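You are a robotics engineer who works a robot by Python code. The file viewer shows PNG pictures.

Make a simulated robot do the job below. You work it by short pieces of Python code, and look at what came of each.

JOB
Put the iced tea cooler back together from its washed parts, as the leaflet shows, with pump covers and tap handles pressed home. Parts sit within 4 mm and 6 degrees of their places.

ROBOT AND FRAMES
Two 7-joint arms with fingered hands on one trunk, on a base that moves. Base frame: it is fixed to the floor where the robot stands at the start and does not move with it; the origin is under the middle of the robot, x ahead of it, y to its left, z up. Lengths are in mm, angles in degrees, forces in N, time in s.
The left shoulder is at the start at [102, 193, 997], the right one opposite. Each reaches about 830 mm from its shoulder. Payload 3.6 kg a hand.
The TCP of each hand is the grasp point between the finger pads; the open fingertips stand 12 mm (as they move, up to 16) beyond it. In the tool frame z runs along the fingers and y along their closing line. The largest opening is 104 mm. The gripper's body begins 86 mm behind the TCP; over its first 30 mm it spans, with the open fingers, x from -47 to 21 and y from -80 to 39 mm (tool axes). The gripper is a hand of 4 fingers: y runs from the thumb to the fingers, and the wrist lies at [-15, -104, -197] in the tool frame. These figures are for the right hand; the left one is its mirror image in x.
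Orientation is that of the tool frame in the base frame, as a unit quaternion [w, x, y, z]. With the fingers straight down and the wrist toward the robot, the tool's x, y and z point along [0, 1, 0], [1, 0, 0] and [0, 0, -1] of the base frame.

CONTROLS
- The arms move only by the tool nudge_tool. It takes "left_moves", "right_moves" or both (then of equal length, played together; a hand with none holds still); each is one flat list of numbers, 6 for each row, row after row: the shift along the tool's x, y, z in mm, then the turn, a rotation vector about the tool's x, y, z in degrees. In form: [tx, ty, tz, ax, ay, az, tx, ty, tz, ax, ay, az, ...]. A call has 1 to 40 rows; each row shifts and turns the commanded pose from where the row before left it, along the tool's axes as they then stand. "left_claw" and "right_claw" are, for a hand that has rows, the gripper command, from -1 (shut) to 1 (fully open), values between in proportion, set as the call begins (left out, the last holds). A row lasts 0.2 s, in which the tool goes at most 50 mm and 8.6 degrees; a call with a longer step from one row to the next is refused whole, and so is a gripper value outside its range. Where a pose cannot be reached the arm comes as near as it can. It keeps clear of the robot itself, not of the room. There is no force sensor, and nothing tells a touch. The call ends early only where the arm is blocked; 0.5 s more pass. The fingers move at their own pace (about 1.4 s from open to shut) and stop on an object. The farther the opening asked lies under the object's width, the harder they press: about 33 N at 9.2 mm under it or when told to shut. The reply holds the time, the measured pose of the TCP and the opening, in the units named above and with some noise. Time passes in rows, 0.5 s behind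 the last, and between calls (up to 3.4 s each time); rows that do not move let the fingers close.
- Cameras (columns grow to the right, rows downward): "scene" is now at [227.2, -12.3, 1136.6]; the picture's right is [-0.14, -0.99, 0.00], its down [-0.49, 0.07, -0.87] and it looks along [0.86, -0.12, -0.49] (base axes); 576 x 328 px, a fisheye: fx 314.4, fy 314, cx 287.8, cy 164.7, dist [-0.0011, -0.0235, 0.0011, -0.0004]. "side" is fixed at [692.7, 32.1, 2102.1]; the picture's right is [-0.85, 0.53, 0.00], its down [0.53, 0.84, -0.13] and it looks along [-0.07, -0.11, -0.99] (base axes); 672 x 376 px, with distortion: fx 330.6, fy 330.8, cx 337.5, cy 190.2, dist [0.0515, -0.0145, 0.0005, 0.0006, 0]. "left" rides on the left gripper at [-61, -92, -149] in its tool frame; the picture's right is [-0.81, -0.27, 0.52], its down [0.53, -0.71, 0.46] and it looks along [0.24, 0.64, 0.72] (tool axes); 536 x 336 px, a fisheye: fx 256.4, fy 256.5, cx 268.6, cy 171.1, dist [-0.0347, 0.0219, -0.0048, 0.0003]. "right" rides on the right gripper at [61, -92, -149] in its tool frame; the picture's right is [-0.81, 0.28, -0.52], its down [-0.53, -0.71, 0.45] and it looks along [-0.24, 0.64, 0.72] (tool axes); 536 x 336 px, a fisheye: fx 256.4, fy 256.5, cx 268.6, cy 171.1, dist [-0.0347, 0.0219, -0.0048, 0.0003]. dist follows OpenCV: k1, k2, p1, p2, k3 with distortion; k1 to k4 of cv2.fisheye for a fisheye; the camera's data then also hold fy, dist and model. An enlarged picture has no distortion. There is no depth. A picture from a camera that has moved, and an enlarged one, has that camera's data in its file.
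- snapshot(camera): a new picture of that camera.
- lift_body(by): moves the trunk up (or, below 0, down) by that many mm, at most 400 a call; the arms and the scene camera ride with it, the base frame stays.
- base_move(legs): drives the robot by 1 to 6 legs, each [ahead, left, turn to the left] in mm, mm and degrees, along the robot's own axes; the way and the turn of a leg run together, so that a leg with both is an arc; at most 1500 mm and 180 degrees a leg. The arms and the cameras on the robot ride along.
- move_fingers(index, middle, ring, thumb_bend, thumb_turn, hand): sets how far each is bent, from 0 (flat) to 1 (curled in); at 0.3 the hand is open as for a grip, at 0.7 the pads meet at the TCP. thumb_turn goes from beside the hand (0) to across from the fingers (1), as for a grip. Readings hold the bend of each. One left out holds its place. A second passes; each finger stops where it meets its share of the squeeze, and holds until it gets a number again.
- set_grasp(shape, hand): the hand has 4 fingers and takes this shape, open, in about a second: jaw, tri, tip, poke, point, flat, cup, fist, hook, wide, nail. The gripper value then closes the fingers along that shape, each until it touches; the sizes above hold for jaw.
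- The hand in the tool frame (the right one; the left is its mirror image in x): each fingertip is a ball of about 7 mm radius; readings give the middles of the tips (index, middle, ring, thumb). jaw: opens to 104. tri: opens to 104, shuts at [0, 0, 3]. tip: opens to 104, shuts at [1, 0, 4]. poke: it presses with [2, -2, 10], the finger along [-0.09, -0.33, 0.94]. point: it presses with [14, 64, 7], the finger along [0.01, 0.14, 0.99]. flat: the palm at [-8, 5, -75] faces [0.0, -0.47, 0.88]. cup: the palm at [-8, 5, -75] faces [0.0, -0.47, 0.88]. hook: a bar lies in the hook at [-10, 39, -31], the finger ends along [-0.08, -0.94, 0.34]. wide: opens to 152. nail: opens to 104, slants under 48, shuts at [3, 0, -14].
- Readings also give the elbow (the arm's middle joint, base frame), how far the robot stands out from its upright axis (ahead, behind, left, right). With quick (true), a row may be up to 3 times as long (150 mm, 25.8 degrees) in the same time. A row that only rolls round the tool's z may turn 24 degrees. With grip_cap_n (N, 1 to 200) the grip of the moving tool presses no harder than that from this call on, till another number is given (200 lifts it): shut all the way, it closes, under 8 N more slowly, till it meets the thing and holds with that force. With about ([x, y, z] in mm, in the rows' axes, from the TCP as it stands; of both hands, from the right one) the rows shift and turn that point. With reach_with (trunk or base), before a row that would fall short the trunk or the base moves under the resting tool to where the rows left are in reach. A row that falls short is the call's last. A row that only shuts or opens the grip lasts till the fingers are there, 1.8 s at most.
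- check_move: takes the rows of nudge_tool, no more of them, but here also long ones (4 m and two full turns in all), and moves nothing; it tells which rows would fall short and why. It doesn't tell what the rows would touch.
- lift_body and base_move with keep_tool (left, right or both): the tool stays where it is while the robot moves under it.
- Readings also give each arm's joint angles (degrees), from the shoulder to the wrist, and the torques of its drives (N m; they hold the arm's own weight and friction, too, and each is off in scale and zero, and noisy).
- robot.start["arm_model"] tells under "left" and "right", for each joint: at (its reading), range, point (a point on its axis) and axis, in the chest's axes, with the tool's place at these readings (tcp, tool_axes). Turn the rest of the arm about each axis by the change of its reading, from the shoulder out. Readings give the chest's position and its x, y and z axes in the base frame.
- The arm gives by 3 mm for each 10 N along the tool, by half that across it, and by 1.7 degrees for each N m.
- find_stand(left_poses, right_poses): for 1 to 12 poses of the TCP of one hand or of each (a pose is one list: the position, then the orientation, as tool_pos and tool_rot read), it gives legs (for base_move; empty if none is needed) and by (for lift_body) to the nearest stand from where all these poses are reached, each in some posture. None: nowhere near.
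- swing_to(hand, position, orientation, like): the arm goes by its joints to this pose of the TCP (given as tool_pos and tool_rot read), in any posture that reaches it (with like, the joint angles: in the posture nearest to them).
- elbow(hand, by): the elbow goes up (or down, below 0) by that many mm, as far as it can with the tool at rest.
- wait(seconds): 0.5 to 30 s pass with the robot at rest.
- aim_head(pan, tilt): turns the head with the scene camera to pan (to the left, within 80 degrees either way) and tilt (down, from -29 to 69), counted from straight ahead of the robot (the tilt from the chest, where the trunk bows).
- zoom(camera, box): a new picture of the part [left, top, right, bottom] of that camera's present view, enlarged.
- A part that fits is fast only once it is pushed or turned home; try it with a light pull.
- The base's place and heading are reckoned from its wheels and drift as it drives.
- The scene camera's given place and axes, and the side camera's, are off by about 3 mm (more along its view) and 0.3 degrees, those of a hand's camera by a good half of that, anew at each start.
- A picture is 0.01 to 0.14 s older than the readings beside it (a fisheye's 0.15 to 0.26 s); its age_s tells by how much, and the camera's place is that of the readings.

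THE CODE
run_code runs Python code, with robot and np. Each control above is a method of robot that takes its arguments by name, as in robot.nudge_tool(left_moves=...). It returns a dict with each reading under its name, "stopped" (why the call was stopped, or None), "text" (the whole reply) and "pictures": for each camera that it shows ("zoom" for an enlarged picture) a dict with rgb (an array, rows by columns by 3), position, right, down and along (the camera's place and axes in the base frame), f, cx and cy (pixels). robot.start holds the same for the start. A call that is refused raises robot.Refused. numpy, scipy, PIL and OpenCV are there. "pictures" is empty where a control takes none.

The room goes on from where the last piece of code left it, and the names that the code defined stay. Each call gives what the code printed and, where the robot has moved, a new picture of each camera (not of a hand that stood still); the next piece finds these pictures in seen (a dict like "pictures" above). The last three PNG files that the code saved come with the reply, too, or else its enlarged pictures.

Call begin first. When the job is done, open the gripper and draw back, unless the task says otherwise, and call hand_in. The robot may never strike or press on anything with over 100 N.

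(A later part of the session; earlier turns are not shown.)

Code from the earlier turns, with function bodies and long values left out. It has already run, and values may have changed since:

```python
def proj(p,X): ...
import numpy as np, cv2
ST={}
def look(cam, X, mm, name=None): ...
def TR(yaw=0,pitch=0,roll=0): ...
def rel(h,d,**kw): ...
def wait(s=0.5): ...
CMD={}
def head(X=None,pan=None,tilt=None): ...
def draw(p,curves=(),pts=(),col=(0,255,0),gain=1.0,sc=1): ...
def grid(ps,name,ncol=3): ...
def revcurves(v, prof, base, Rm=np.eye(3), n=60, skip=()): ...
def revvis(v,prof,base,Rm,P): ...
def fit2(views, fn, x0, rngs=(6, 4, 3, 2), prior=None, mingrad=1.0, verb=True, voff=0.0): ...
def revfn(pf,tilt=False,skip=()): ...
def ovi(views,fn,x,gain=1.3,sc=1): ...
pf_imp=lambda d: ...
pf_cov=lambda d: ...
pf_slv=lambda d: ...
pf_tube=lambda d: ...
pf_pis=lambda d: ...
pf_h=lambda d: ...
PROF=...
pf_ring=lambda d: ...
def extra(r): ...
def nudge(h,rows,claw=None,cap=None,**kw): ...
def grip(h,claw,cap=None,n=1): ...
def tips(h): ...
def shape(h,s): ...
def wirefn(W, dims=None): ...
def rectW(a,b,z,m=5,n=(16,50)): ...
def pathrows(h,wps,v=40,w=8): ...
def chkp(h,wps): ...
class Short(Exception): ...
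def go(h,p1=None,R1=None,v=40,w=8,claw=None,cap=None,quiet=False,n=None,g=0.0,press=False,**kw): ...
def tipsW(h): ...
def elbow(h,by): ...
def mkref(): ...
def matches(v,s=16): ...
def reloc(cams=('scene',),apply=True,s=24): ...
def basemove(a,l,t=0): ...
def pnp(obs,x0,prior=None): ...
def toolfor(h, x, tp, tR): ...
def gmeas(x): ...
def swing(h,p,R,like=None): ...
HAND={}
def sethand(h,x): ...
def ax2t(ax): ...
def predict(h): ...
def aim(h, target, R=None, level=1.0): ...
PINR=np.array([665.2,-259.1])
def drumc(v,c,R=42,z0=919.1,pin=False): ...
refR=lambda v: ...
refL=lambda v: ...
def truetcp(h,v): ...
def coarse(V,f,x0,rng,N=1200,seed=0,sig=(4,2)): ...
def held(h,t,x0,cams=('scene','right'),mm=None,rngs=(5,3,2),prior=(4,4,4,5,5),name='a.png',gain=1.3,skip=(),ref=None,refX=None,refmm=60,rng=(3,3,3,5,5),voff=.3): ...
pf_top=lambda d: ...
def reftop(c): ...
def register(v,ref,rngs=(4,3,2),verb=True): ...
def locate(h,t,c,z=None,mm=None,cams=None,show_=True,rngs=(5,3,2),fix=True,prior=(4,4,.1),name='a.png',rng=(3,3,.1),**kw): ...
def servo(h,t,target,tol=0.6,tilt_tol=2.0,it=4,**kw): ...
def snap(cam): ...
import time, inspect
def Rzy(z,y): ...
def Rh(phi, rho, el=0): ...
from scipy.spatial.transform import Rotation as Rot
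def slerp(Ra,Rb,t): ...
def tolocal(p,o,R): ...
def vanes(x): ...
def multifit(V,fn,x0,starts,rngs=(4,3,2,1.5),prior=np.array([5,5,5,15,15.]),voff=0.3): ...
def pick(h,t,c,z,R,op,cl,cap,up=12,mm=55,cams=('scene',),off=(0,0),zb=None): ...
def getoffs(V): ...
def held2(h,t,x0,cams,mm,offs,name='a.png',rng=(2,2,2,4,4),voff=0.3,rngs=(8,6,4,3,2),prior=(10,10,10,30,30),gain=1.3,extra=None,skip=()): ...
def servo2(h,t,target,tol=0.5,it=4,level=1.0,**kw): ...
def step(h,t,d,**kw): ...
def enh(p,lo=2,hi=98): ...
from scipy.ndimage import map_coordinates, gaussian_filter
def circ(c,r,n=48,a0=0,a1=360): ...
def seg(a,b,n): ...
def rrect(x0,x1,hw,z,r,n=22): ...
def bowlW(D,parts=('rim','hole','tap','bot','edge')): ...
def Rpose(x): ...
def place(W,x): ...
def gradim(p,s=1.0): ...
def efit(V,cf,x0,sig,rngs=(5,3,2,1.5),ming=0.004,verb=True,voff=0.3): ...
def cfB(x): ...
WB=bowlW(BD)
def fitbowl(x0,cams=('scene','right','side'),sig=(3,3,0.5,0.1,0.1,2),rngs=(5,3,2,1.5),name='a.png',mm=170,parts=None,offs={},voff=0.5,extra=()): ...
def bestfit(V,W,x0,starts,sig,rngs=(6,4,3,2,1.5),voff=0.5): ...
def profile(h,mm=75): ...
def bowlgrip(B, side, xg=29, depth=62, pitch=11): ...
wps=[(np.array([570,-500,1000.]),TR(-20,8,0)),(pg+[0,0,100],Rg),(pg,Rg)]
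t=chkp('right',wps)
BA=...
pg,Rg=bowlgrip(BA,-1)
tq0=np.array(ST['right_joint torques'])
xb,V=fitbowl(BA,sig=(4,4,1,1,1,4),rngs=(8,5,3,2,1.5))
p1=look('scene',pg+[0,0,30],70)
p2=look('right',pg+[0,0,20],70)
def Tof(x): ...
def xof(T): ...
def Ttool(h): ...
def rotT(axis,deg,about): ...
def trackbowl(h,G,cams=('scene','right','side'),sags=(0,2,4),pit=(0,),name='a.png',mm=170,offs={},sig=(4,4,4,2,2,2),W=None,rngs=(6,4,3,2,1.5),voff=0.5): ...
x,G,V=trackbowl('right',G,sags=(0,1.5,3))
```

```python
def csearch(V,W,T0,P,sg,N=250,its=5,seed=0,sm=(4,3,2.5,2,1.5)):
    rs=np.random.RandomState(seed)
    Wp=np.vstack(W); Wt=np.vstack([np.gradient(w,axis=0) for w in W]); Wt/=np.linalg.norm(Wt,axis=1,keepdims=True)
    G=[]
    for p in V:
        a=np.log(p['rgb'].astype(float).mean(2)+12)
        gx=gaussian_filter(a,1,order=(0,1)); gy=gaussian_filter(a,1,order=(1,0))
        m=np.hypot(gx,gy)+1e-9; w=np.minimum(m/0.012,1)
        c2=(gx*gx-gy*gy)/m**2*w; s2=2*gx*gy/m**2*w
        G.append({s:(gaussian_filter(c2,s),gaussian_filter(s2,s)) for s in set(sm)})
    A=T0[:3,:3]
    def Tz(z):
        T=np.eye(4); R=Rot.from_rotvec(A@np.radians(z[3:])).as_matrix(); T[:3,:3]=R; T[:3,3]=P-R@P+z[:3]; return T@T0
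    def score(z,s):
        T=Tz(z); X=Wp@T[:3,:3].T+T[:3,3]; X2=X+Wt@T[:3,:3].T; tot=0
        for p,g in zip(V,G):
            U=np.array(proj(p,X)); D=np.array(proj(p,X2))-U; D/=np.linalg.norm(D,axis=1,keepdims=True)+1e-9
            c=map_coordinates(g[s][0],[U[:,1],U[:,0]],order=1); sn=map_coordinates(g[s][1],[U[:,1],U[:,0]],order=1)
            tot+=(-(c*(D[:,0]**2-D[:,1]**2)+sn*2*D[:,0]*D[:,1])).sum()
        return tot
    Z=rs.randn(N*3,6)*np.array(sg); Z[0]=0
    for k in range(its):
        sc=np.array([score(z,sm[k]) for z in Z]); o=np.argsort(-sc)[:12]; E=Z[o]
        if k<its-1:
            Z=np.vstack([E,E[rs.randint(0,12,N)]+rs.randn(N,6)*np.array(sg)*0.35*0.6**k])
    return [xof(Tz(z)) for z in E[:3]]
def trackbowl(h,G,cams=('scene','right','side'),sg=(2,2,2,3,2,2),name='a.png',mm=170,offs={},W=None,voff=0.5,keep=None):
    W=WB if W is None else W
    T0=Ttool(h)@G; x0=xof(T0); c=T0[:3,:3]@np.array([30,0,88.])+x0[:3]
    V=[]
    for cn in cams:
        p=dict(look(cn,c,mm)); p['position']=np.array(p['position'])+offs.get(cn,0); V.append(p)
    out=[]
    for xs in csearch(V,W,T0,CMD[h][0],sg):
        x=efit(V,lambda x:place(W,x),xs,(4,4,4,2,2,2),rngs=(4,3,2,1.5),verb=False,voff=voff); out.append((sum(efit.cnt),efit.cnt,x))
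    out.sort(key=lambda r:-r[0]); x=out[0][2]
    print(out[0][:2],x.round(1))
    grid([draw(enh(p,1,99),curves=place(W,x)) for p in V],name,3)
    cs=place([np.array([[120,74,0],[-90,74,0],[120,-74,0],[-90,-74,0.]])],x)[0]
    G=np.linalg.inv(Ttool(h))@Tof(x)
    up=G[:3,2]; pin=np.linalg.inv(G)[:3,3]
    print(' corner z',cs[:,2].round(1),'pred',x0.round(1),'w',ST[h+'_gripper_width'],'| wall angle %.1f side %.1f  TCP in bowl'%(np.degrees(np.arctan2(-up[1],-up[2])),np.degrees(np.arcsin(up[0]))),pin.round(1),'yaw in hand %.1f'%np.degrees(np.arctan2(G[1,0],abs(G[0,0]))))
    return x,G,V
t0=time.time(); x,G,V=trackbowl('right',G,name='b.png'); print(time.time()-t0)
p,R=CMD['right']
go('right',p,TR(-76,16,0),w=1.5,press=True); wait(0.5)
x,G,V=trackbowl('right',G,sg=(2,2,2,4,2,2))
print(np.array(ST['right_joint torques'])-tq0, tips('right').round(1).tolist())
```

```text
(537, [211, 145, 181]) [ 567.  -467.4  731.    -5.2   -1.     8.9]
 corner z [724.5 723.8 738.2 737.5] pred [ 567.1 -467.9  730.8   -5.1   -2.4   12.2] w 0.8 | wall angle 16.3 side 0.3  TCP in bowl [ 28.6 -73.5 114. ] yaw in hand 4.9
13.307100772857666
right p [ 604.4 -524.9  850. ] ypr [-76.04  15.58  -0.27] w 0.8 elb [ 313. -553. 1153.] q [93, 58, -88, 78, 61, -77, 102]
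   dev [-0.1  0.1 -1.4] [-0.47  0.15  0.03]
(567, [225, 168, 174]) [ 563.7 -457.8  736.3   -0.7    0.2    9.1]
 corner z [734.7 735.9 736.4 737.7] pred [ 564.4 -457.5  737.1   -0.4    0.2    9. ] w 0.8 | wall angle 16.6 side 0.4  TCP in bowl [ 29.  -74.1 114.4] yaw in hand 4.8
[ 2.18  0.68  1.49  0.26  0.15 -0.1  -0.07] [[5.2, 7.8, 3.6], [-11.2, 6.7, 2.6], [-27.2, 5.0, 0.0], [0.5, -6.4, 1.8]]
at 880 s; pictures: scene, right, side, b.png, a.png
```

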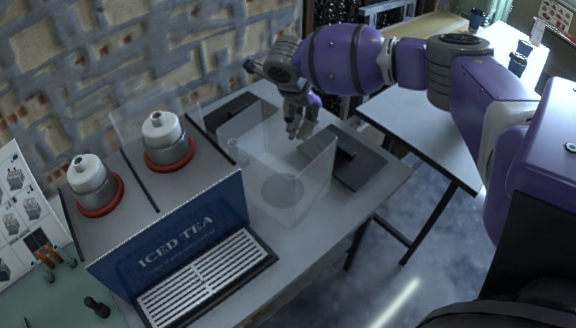

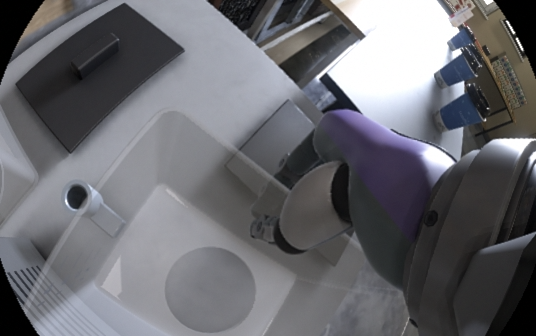

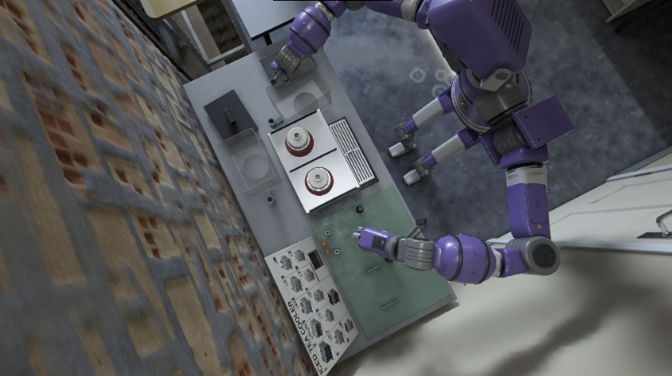

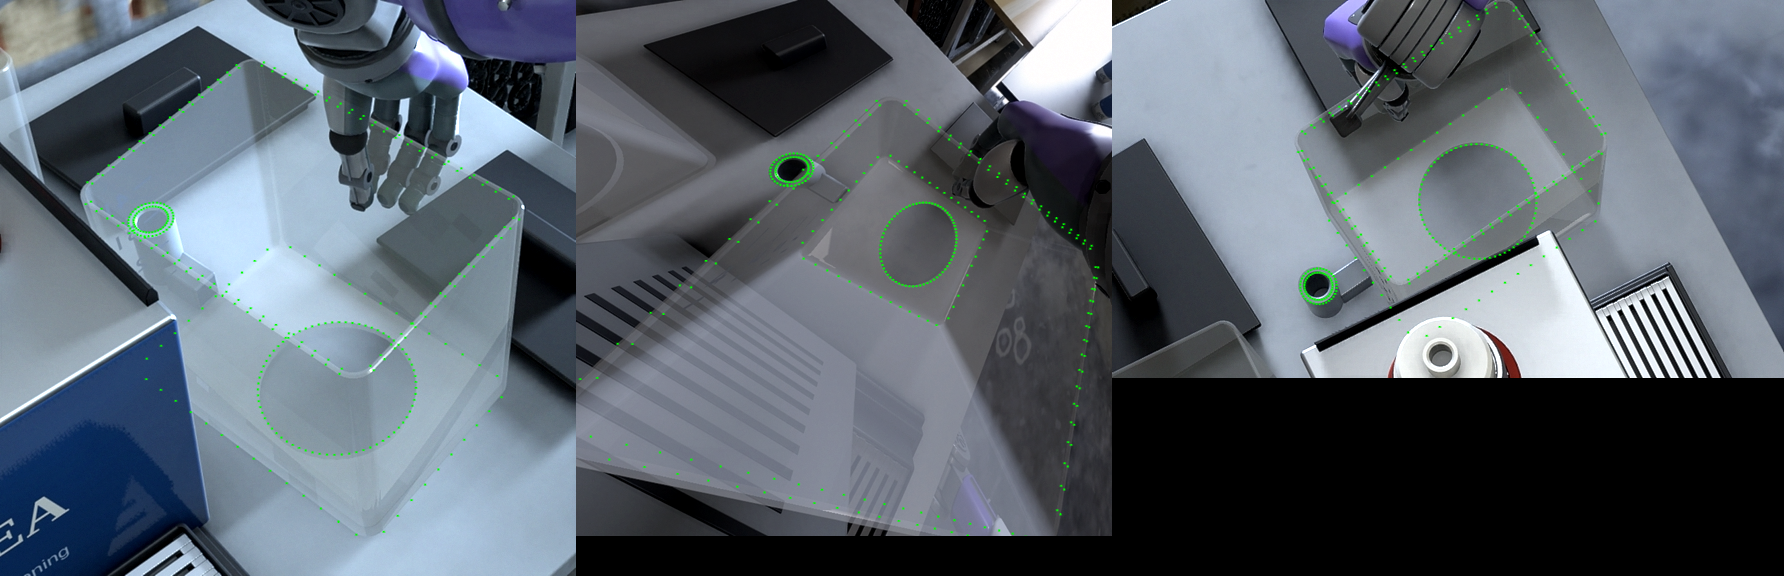

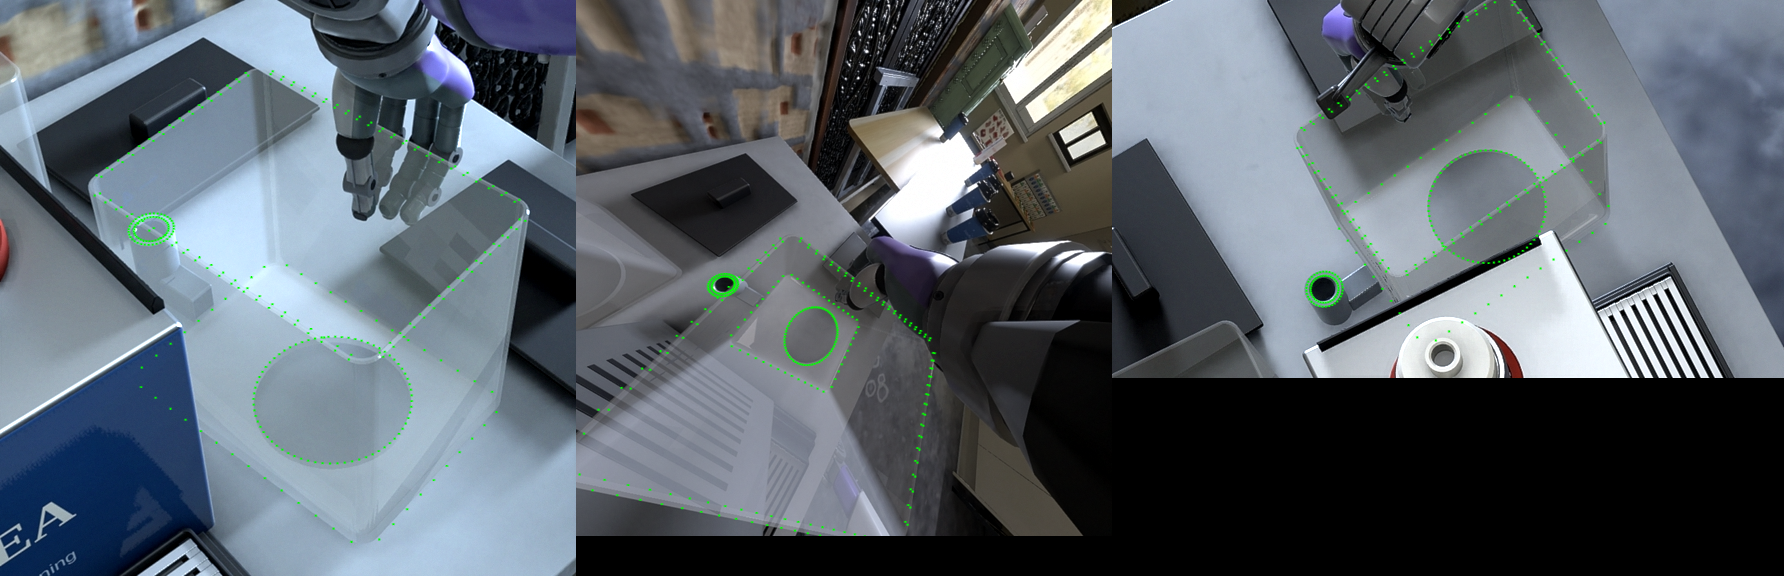

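```python
def gobowl(h,G,xt,**kw):
    T=Tof(np.array(xt,float))@np.linalg.inv(G)
    go(h,T[:3,3],T[:3,:3],**kw)
gobowl('right',G,[565,-465,736,0,0,0],v=6,w=2.5,press=True)
wait(0.5)
x,G,V=trackbowl('right',G,name='b.png')
wait(25)
x,G,V=trackbowl('right',G)
print(tips('right').round(1).tolist())
```

```text
right p [ 593.1 -539.6  850. ] ypr [-84.92  16.91   0.01] w 2.1 elb [ 303. -560. 1157.] q [92, 60, -86, 77, 63, -79, 108]
   dev [-0.9 -0.5 -0.4] [0.23 0.41 0.16]
(577, [229, 168, 180]) [ 565.5 -464.6  737.3    0.3   -0.6    1.3]
 corner z [739.1 736.7 738.2 735.8] pred [ 565. -465.  736.    0.   -0.   -0.] w 2.1 | wall angle 16.4 side -0.3  TCP in bowl [ 28.  -74.5 113.3] yaw in hand 3.4
(543, [220, 142, 181]) [ 565.9 -463.7  737.5    1.    -0.9    1.9]
 corner z [740.8 737.2 738.2 734.7] pred [ 565.5 -464.6  737.3    0.3   -0.6    1.3] w 1.1 | wall angle 15.7 side -0.6  TCP in bowl [ 27.5 -74.3 113.8] yaw in hand 2.7
[[8.2, 7.1, 3.8], [-9.3, 6.9, 3.7], [-26.1, 4.6, 0.6], [0.5, -7.2, 2.6]]
at 907 s; pictures: scene, right, side, b.png, a.png
```

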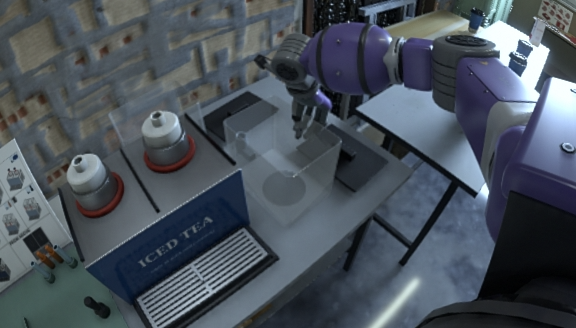

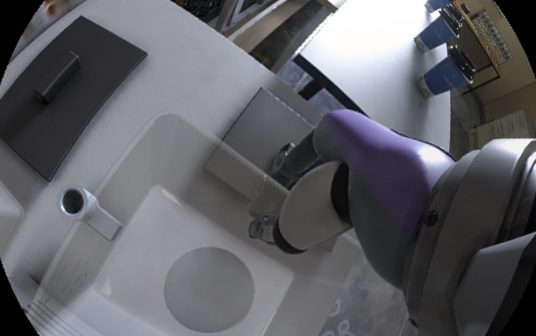

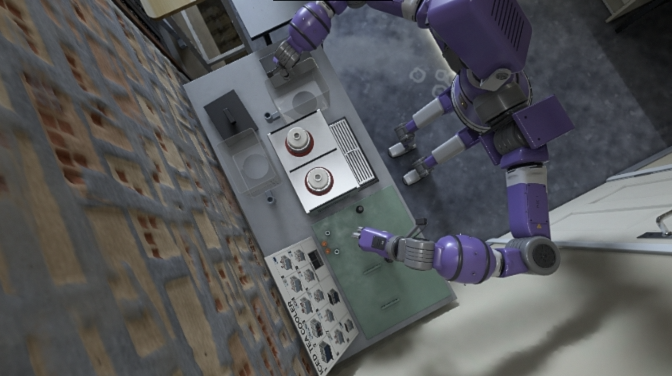

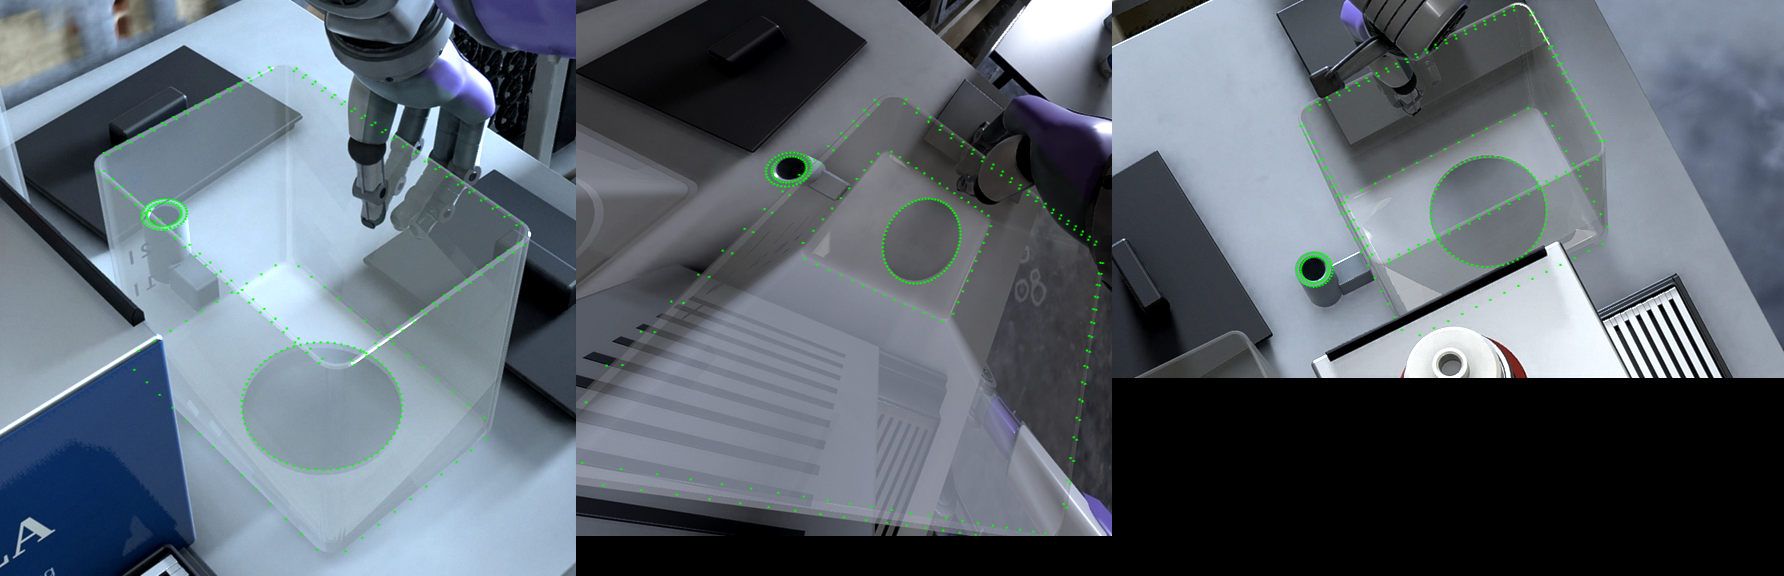

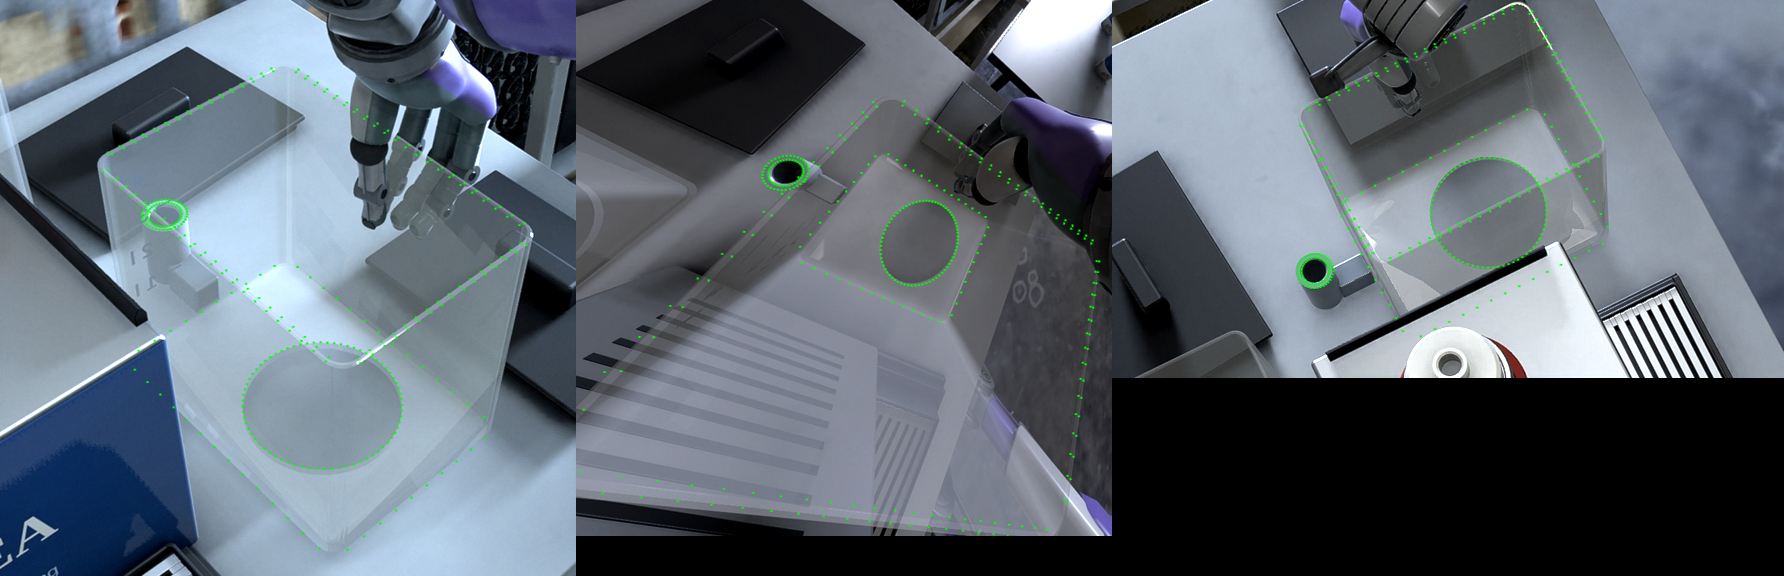

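```python
gobowl('right',G,[565,-462,727,0,0,0.5],v=3,w=2,press=True)
gobowl('right',G,[565,-462,722,0,0,0.5],v=1.5,w=2,press=True)
p,R=CMD['right']
# take the thumb's root off the wall before opening
grip('right',-0.35,n=6)
rel('right',[0,0,95],v=12,quiet=True)
wait(0.5)
BA,V=fitbowl([565,-462,722.6,0,0,0.5],rngs=(8,5,3,2,1.5))
```

```text
right p [ 592.9 -535.4  841. ] ypr [-86.69  15.96  -1.04] w 1.1 elb [ 312. -549. 1150.] q [91, 58, -87, 76, 62, -80, 110]
   dev [-0.2  0.7  0.2] [0.23 0.39 0.07]
right p [ 593.4 -535.   838.4] ypr [-86.55  15.85  -0.9 ] w 1.1 elb [ 312. -549. 1149.] q [91, 58, -87, 76, 62, -79, 110]
   dev [0.2 1.  2.6] [0.13 0.25 0.17]
efit [ 565.12 -460.68  723.46    0.19    0.12    0.51] [216, 172, 160] / 342 [ 0.1  0.3 -0.1 -0.4 -0.2  0.3  0.3 -0.1  0. ]
at 915 s; pictures: scene, right, side, a.png
```

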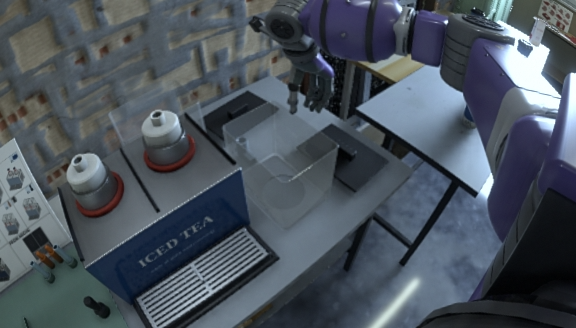

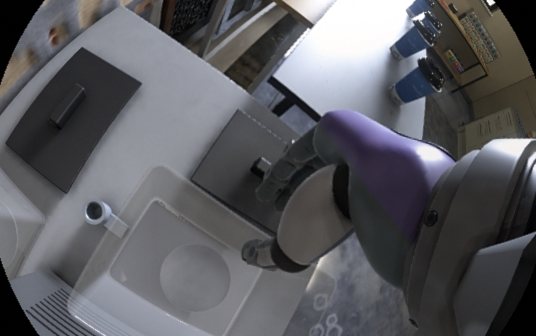

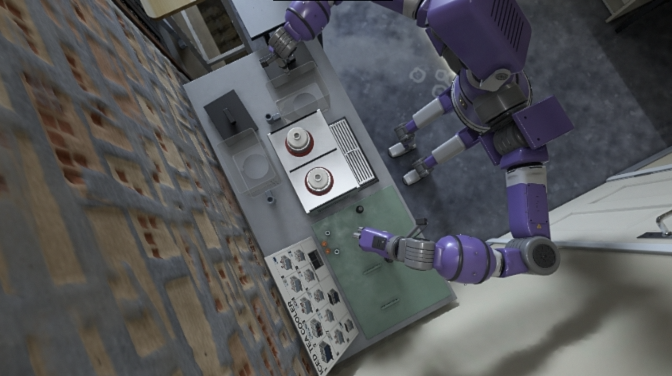

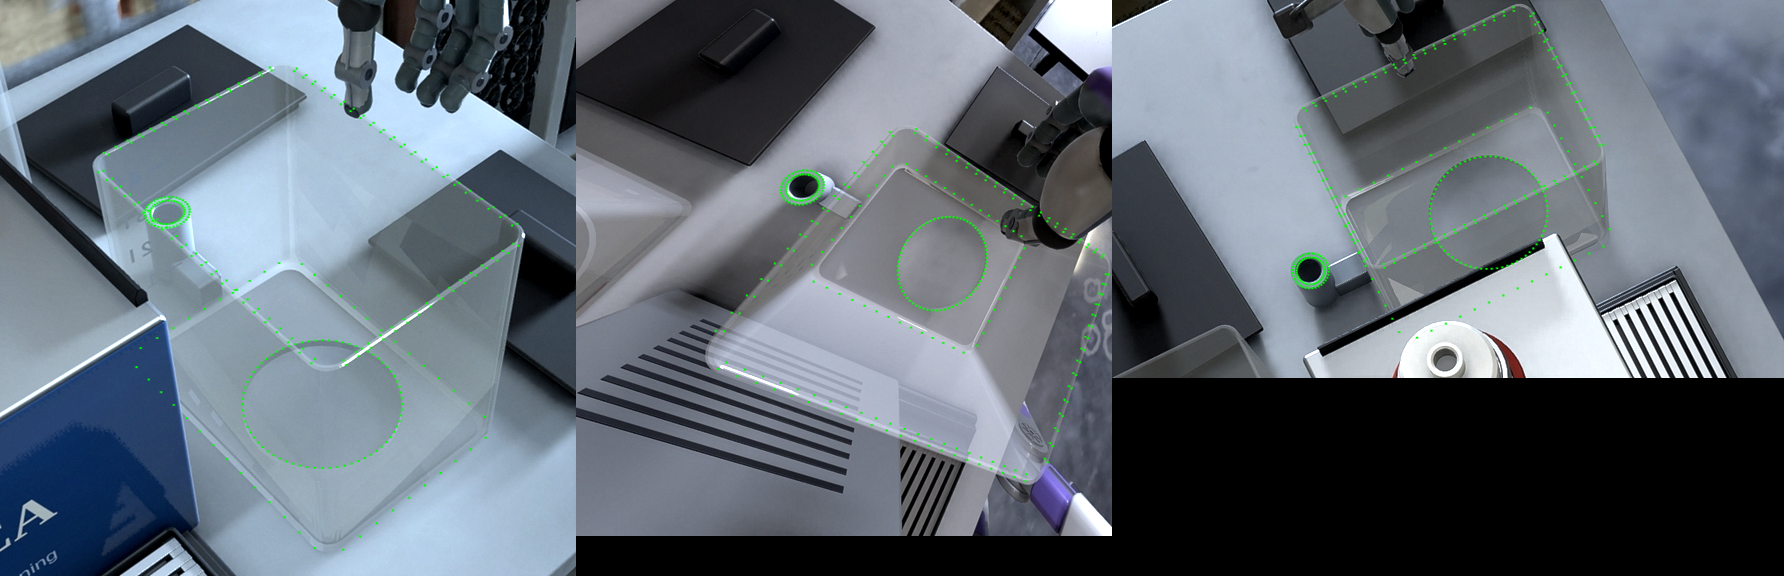

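```python
BA[2]=722.8; BA[3:5]=0
go('right',[600,-500,1050],TR(-10,0,0),quiet=True)
shape('right','fist')
go('right',[665,-430,1075],TR(50,-40,0))
wl=[(np.array([690,170,950.]),TR(20,0,0)),(np.array([720.35,155.6,845]),TR(35,0,0))]
print(chkp('left',wl+[(np.array([720.35,155.6,803]),TR(35,0,0))]))
for p,R in wl: go('left',p,R,claw=-0.4,g=0.5)
head(np.array([720,140,780.])); wait(0.5)
c=locate('left','tube',(720.35,155.6),mm=60,cams=('scene','left'),fix=False,prior=(4,4,2),rng=(3,3,2))
```

```text
right p [ 666.1 -432.1 1074.8] ypr [ 50.07 -40.12   0.29] w 0.1 elb [ 257. -587. 1172.] q [87, 70, -65, 75, 156, -48, -81]
   dev [ 1.1 -2.1 -0.2] [0.23 0.1  0.26]
every row is in reach
left p [691.9 172.3 949.8] ypr [20.   -0.25  0.05] w 32.2 elb [ 352.  305. 1202.] q [109, 51, -97, 90, 51, -64, 71]
   dev [ 1.9  2.3 -0.2] [ 0.13 -0.22 -0.  ]
left p [719.7 157.6 844.3] ypr [35.36 -0.28  0.43] w 32.2 elb [ 391.  242. 1146.] q [98, 36, -99, 70, 44, -63, 88]
   dev [-0.6  2.  -0.7] [0.51 0.02 0.36]
Traceback (most recent call last):
  File "code168", line 9, in <module>
    c=locate('left','tube',(720.35,155.6),mm=60,cams=('scene','left'),fix=False,prior=(4,4,2),rng=(3,3,2))
  File "code94", line 8, in locate
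    x=coarse([v for v in V if v['cam']!=h],f,np.r_[c[:2],z],rng)
  File "code87", line 25, in coarse
    sc=score(S,s); B=S[np.argsort(-sc)[:25]]; S=np.r_[B,np.repeat(B,N//25,0)+rs.normal(0,1,(N//25*25,len(x0)))*rng*sp]
  File "code87", line 19, in score
    gx,gy=gradim(v,s); u=np.round(u0[None]+np.einsum('pik,sk->spi',J,S)).astype(int); h,wd=gx.shape[:2]
    ^^^^^
ValueError: too many values to unpack (expected 2)
at 927 s; pictures: scene, right, left, side, 2764_zoom.png, 2766_zoom.png
```

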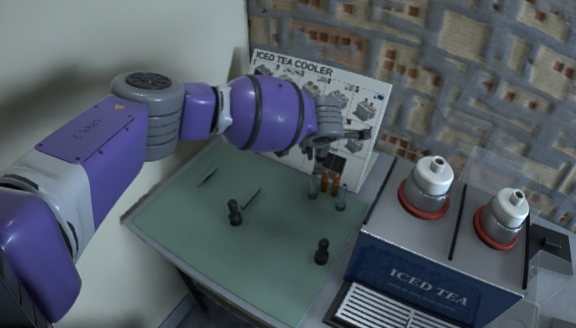

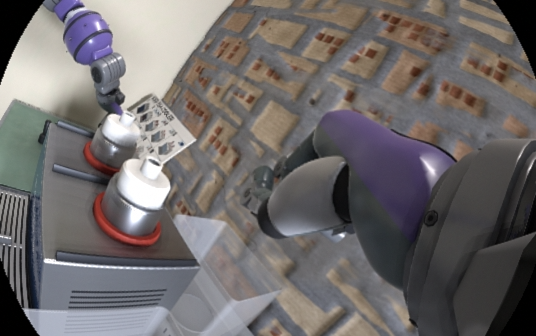

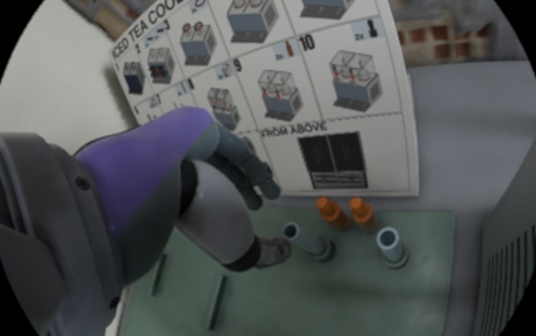

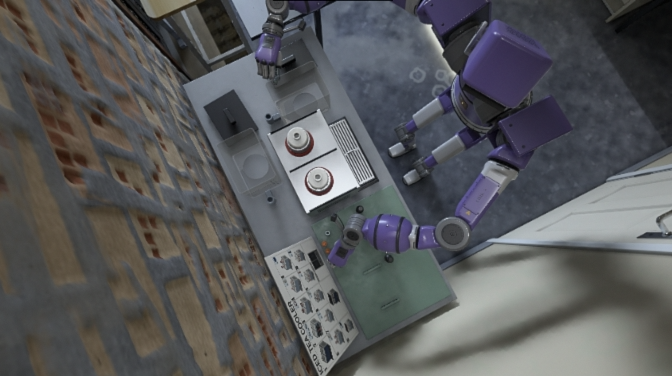

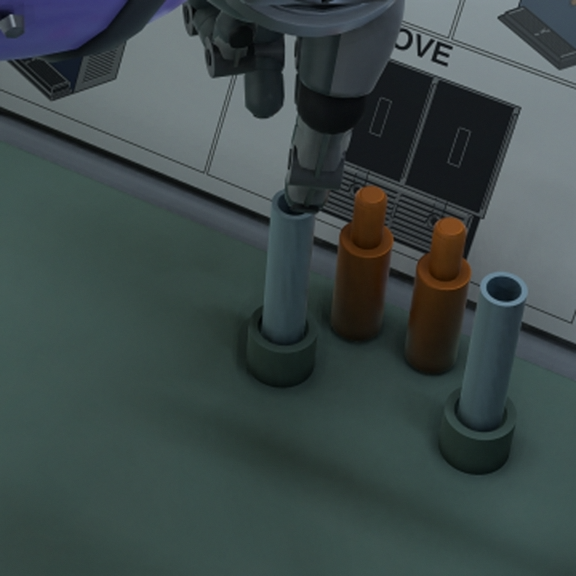

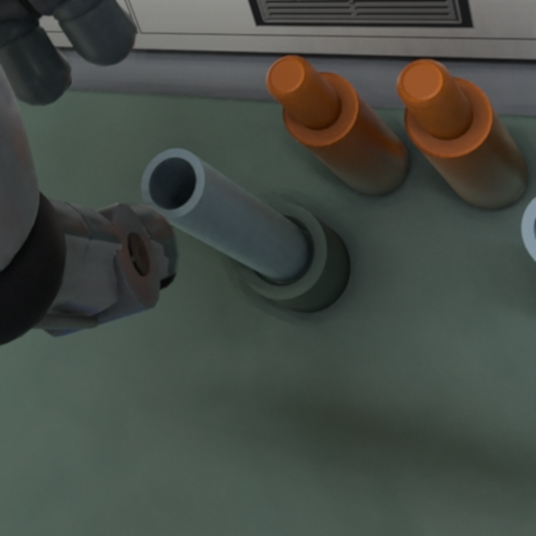

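```python
import types, dis
new={'circ','seg','rrect','place','step','pick','profile','slerp','Rh','Rzy','vanes','enh','Tof','xof','gradim','efit','rotT','Ttool','G','W','WB','keys','fn','V','x','c','t','s','q','p','R','P','wl','wps','out','st','ps','pa','pb','pc','ta','tb','tc','cv','pr','Rr','pl','Rl','Ra','Ri','Rt','Rg','mid','tgt','th','tp','yaw','d','e','f','h1','t1','t2','t0','xs','x0','x1','xb','pg','cl','ims','am','h','qL','qR','Rot','re','io','tap','BA','BD','OFF','K2','KC','KW'}
def names(co):
    s=set()
    for i in dis.get_instructions(co):
        if i.opname=='LOAD_GLOBAL': s.add(i.argval)
    for k in co.co_consts:
        if isinstance(k,types.CodeType): s|=names(k)
    return s
for k,v in list(globals().items()):
    if isinstance(v,types.FunctionType) and v.__code__.co_filename.startswith('code') and int(v.__code__.co_filename[4:])<100:
        n=names(v.__code__)&new
        if n: print(k,v.__code__.co_filename,n)
sc=[k for k in coarse.__code__.co_consts if isinstance(k,types.CodeType)]
for k in sc:
    if k.co_name=='score':
        print(' '.join(str(i.argrepr or i.opname) for i in dis.get_instructions(k) if i.opname not in ('PUSH_NULL','PRECALL','CACHE')))
```

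```text
go code44 {'Rot'}
runBA code17 {'Rot'}
drum code21 {'circ'}
wirefn code32 {'Rot', 'seg'}
fg code32 {'Rot', 'seg'}
pnp code57 {'Rot'}
toolfor code57 {'Rot'}
coarse code87 {'gradim'}
COPY_FREE_VARS RESUME 0 tot D GET_ITER EXTENDED_ARG to L2 UNPACK_SEQUENCE v, u0 J, nn w gradim + NULL v, s CALL UNPACK_SEQUENCE gx, gy np round + NULL|self u0 None BINARY_SUBSCR np einsum + NULL|self 'pik,sk->spi' J, S CALL + CALL astype + NULL|self int CALL u, gx shape None 2 BINARY_SLICE UNPACK_SEQUENCE h, wd np clip + NULL|self u (Ellipsis, 0) BINARY_SUBSCR 0 wd 1 - CALL a np clip + NULL|self u (Ellipsis, 1) BINARY_SUBSCR 0 h 1 - CALL b np linalg norm + NULL|self gx, b a BUILD_TUPLE BINARY_SUBSCR nn None None None BUILD_SLICE 0 1 BUILD_SLICE BUILD_TUPLE BINARY_SUBSCR * gy, b a BUILD_TUPLE BINARY_SUBSCR nn None None None BUILD_SLICE 1 2 BUILD_SLICE BUILD_TUPLE BINARY_SUBSCR * + 2 ('axis',) CALL_KW g tot np minimum + NULL|self g 0.5 CALL w * sum + NULL|self 1 CALL + tot EXTENDED_ARG to L1 END_FOR POP_TOP tot np exp + NULL|self -0.03 S rng / 2 ** sum + NULL|self 1 CALL * CALL * RETURN_VALUE
at 927 s; pictures: none, as the robot has not moved
```

```python
def gradim(p,s=None):
    if s is None:
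        if '_g' not in p:
            a=np.log(p['rgb'].astype(float)+12)
            p['_g']=[(gaussian_filter(a[...,k],1.0,order=(0,1)),gaussian_filter(a[...,k],1.0,order=(1,0))) for k in range(3)]
        return p['_g']
    k='_go%s'%s
    if k not in p:
        a=np.sqrt(p['rgb'].astype(float))
        p[k]=(gaussian_filter(a,(s,s,0),order=(0,1,0))*s,gaussian_filter(a,(s,s,0),order=(1,0,0))*s)
    return p[k]
print(names(reftop.__code__))
c=locate('left','tube',(720.35,155.6),mm=60,cams=('scene','left'),fix=False,prior=(4,4,2),rng=(3,3,2))
```

```text
{'np', 'ftop'}
fit [721.01 156.04 725.  ] ['scene 74/136', 'left 111/136'] [-0.   0.   0.   0.2 -0.5  0.1]
 true-cmd [ 0.9  0.7 -0.7] read-cmd [-0.5  1.3 -0.3]
at 927 s; pictures: a.png
```

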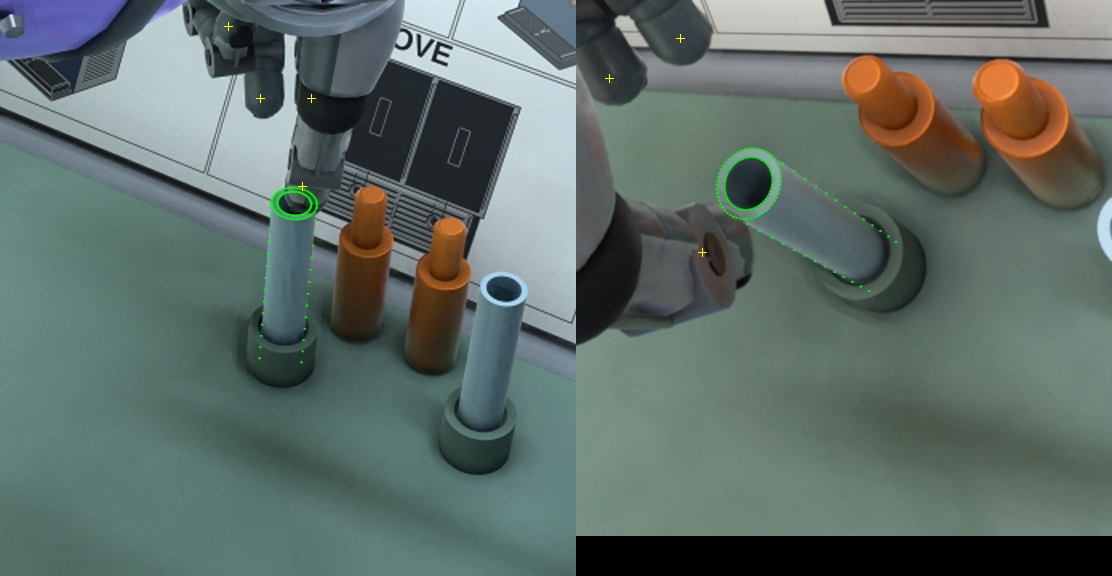

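```python
x=pick('left','tube',c,800,TR(35,0,0),-0.45,-1,10,up=30,mm=62,off=(-0.3,-0.8))
```

```text
left p [721.3 154.5 800.3] ypr [34.75 -0.21 -0.14] w 5.1 elb [ 398.  228. 1125.] q [95, 33, -101, 64, 42, -57, 90]
[[-9.5, 8.8, 4.5], [9.2, 11.1, 4.2], [25.2, -4.3, -64.9], [-0.4, -11.3, 2.7]]
left p [720.9 154.  833.3] ypr [34.85 -0.21 -0.14] w 5.5 elb [ 396.  240. 1137.] q [98, 35, -99, 69, 43, -61, 89]
   dev [ 0.2 -1.2  3.3] [ 0.01 -0.26 -0.15]
fit [719.32 154.79 757.14  -0.39   1.2 ] ['scene 83/164', 'left 100/163'] [ 0.   0.   0.  -0.1 -0.5 -0.3]
left p [720.8 154.1 832.9] ypr [34.85 -0.21 -0.14] w 5.5 elb [ 396.  240. 1137.] q [97, 35, -99, 69, 43, -61, 89]
(array([ 0.43, -1.4 , 72.86]), array([-0.01,  0.02, -1.  ]))
at 934 s; pictures: scene, left, side, a.png
```

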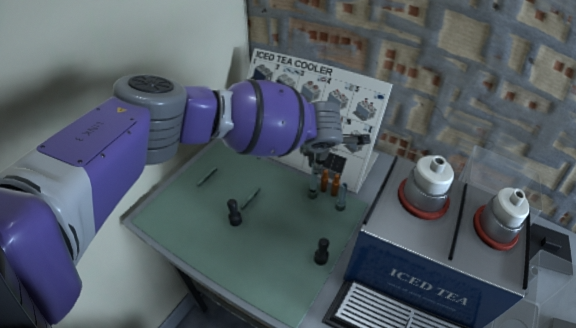

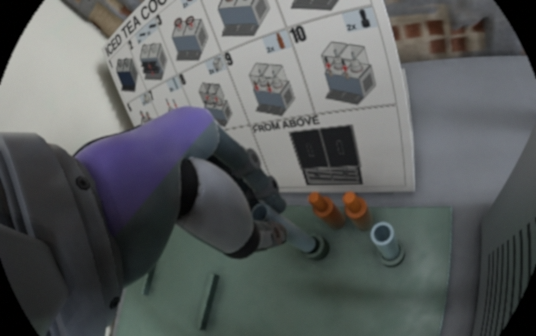

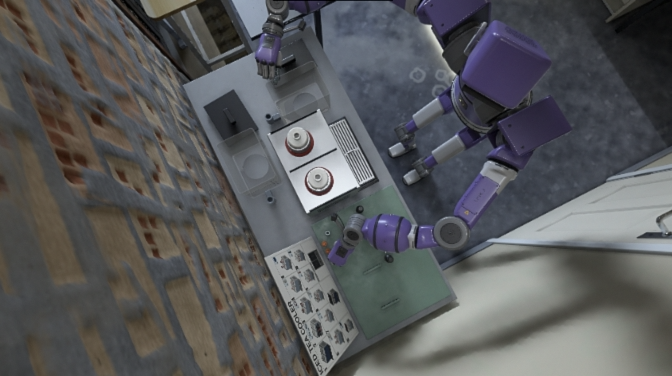

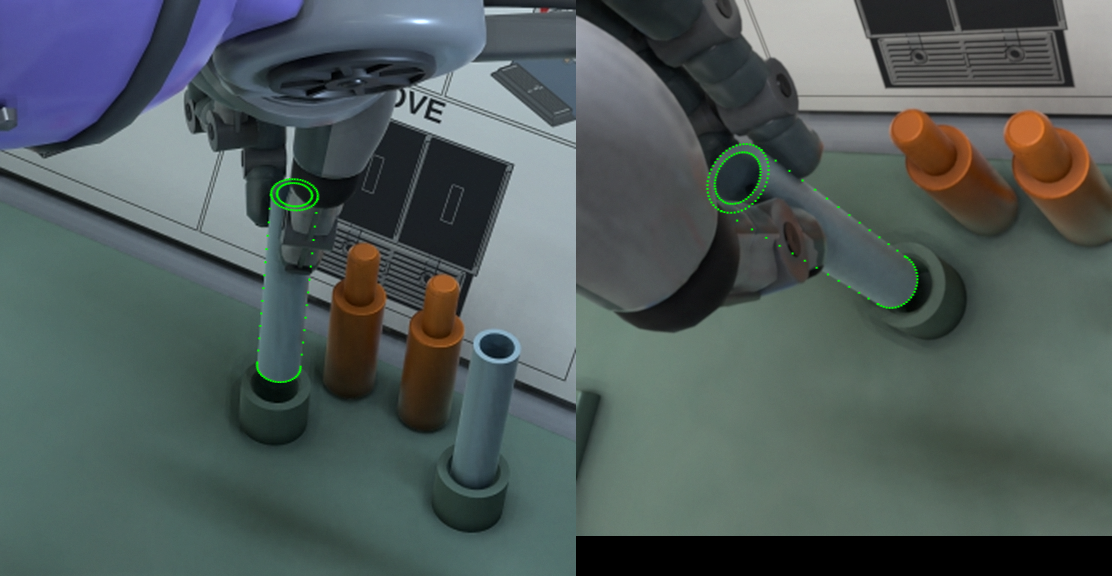

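```python
def regoffs(cams,t,pos,mm=55,zc=24):
    o={}
    for cn in cams:
        p=look(cn,np.array(pos)+[0,0,zc],mm)
        f=revfn(PROF[t],tilt=True)
        x0=np.r_[pos,0,0]
        x=coarse([p],f,x0,np.array([2,2,2,0.01,0.01]))
        x=fit2([p],f,x,rngs=(8,6,4,3,2),prior=np.array([3,3,3,0.02,0.02]),voff=0.0)
        d=np.array(pos)-x[:3]; a=np.array(pos)-np.array(p['position']); a/=np.linalg.norm(a)
        o[cn]=d-a*(d@a)
    print({k:v.round(2) for k,v in o.items()})
    return o
Ri=CMD['left'][1]
go('left',[705,160,940],TR(20,0,0),v=22,quiet=True)
go('left',[670,130,1120],TR(-10,0,0),v=28,quiet=True); print(ST['left_gripper_width'])
go('left',[665,-259,1112],TR(-50,0,0),v=30,g=0.6)
head(np.array([PINR[0],PINR[1],1030])); wait(0.5)
OFF=regoffs(('scene','right'),'cov',[PINR[0],PINR[1],969.2])
KT=dict(cams=('scene','right','left'),mm=58,offs=OFF)
x,V=held2('left','tube',predict('left'),rng=(4,4,3,4,4),**KT); sethand('left',x); print(HAND['left'])
```

```text
5.6
left p [ 665.6 -258.8 1114. ] ypr [-49.67  -0.18   0.18] w 4.7 elb [ 441.   66. 1268.] q [120, 2, -85, 62, 86, -62, 12]
   dev [0.6 0.2 2. ] [-0.02 -0.26  0.33]
fit [ 665.99 -258.78  968.96   -0.     -0.  ] ['scene 227/351'] []
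fit [ 666.34 -258.55  970.58    0.      0.  ] ['right 236/329'] []
{'scene': array([-0.3 , -0.44, -0.21]), 'right': array([-1.02, -0.34, -1.51])}
fit [ 665.67 -257.19 1037.21    0.93    0.57] ['scene 107/165', 'right 86/165', 'left 92/164'] [ 0.  -0.   0.   0.1 -0.   0.  -0.1  0.2 -0.1]
(array([ 1.18, -1.2 , 75.99]), array([-0.  ,  0.02, -1.  ]))
at 944 s; pictures: scene, left, side, a.png
```

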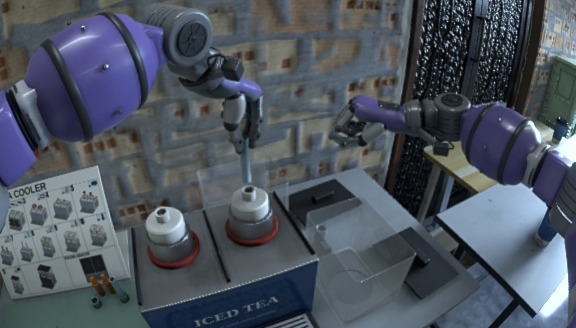

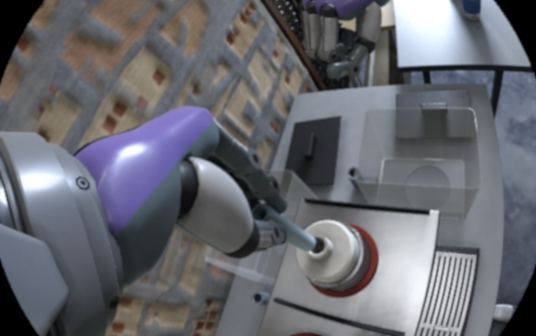

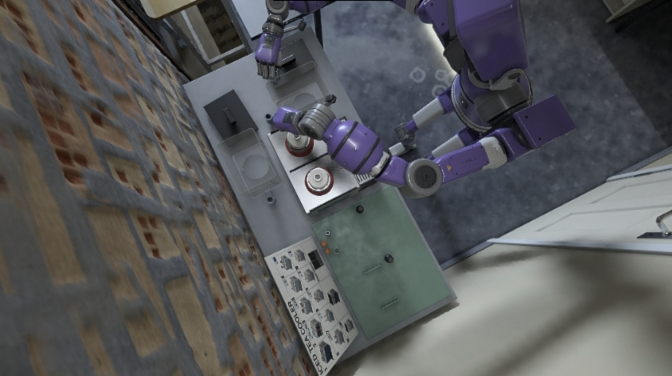

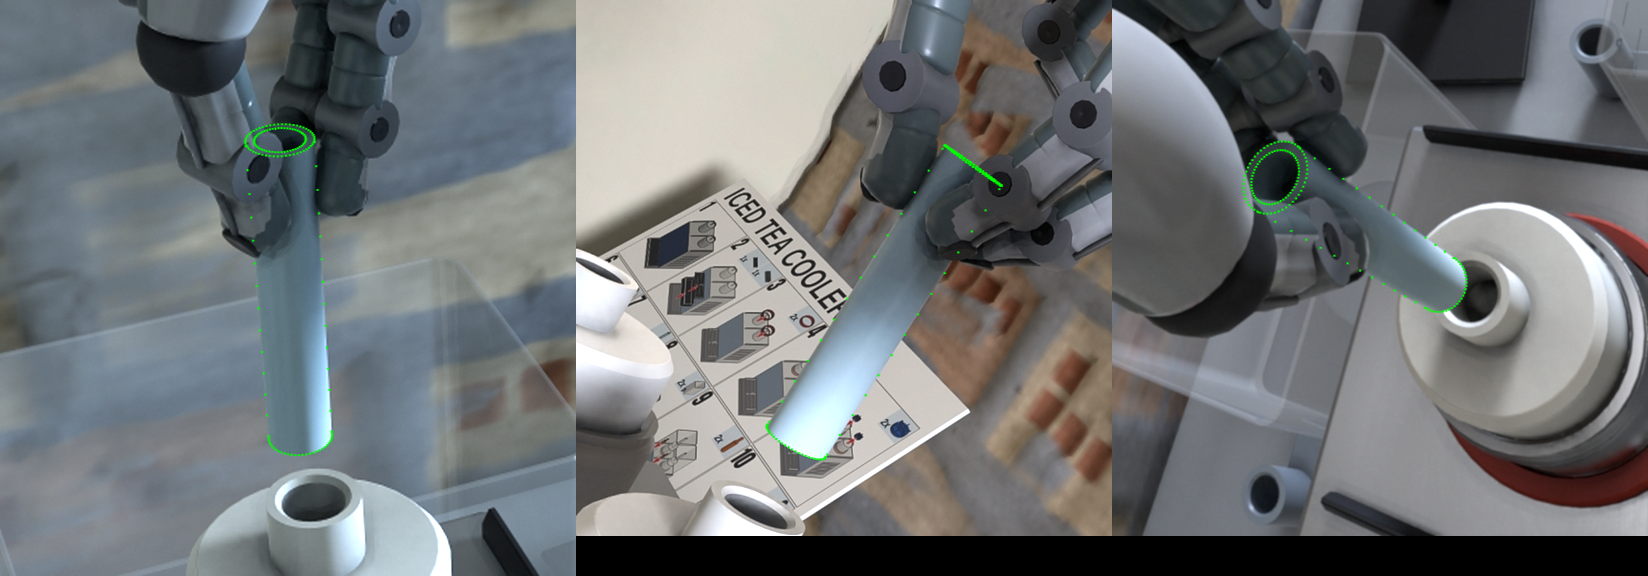

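```python
x=servo2('left','tube',[PINR[0],PINR[1],1020.5],tol=0.7,it=4,**KT)
if np.linalg.norm(x[:2]-np.array(PINR[:2]))<1.2:
    x=step('left','tube',[0,0,-8],**KT)
```

```text
fit [ 663.29 -258.6  1020.4     0.31    0.37] ['scene 100/165', 'right 92/165', 'left 96/164'] [ 0.   0.   0.   0.1 -0.1  0.  -0.3 -0.2 -0.3]
fit [ 666.09 -259.71 1020.92    0.23   -0.65] ['scene 95/165', 'right 89/165', 'left 91/164'] [-0.  -0.  -0.   0.  -0.   0.   0.1  0.5  0. ]
fit [ 666.22 -259.18 1021.08   -0.2    -0.42] ['scene 99/165', 'right 90/165', 'left 94/164'] [-0.   0.  -0.  -0.1  0.1  0.1  0.2 -0.3  0.1]
fit [ 663.75 -259.23 1019.67   -0.15    0.97] ['scene 94/165', 'right 99/165', 'left 82/164'] [ 0.   0.1 -0.  -0.   0.1  0.  -0.  -0.9  0.2]
at 949 s; pictures: scene, left, side, a.png
```

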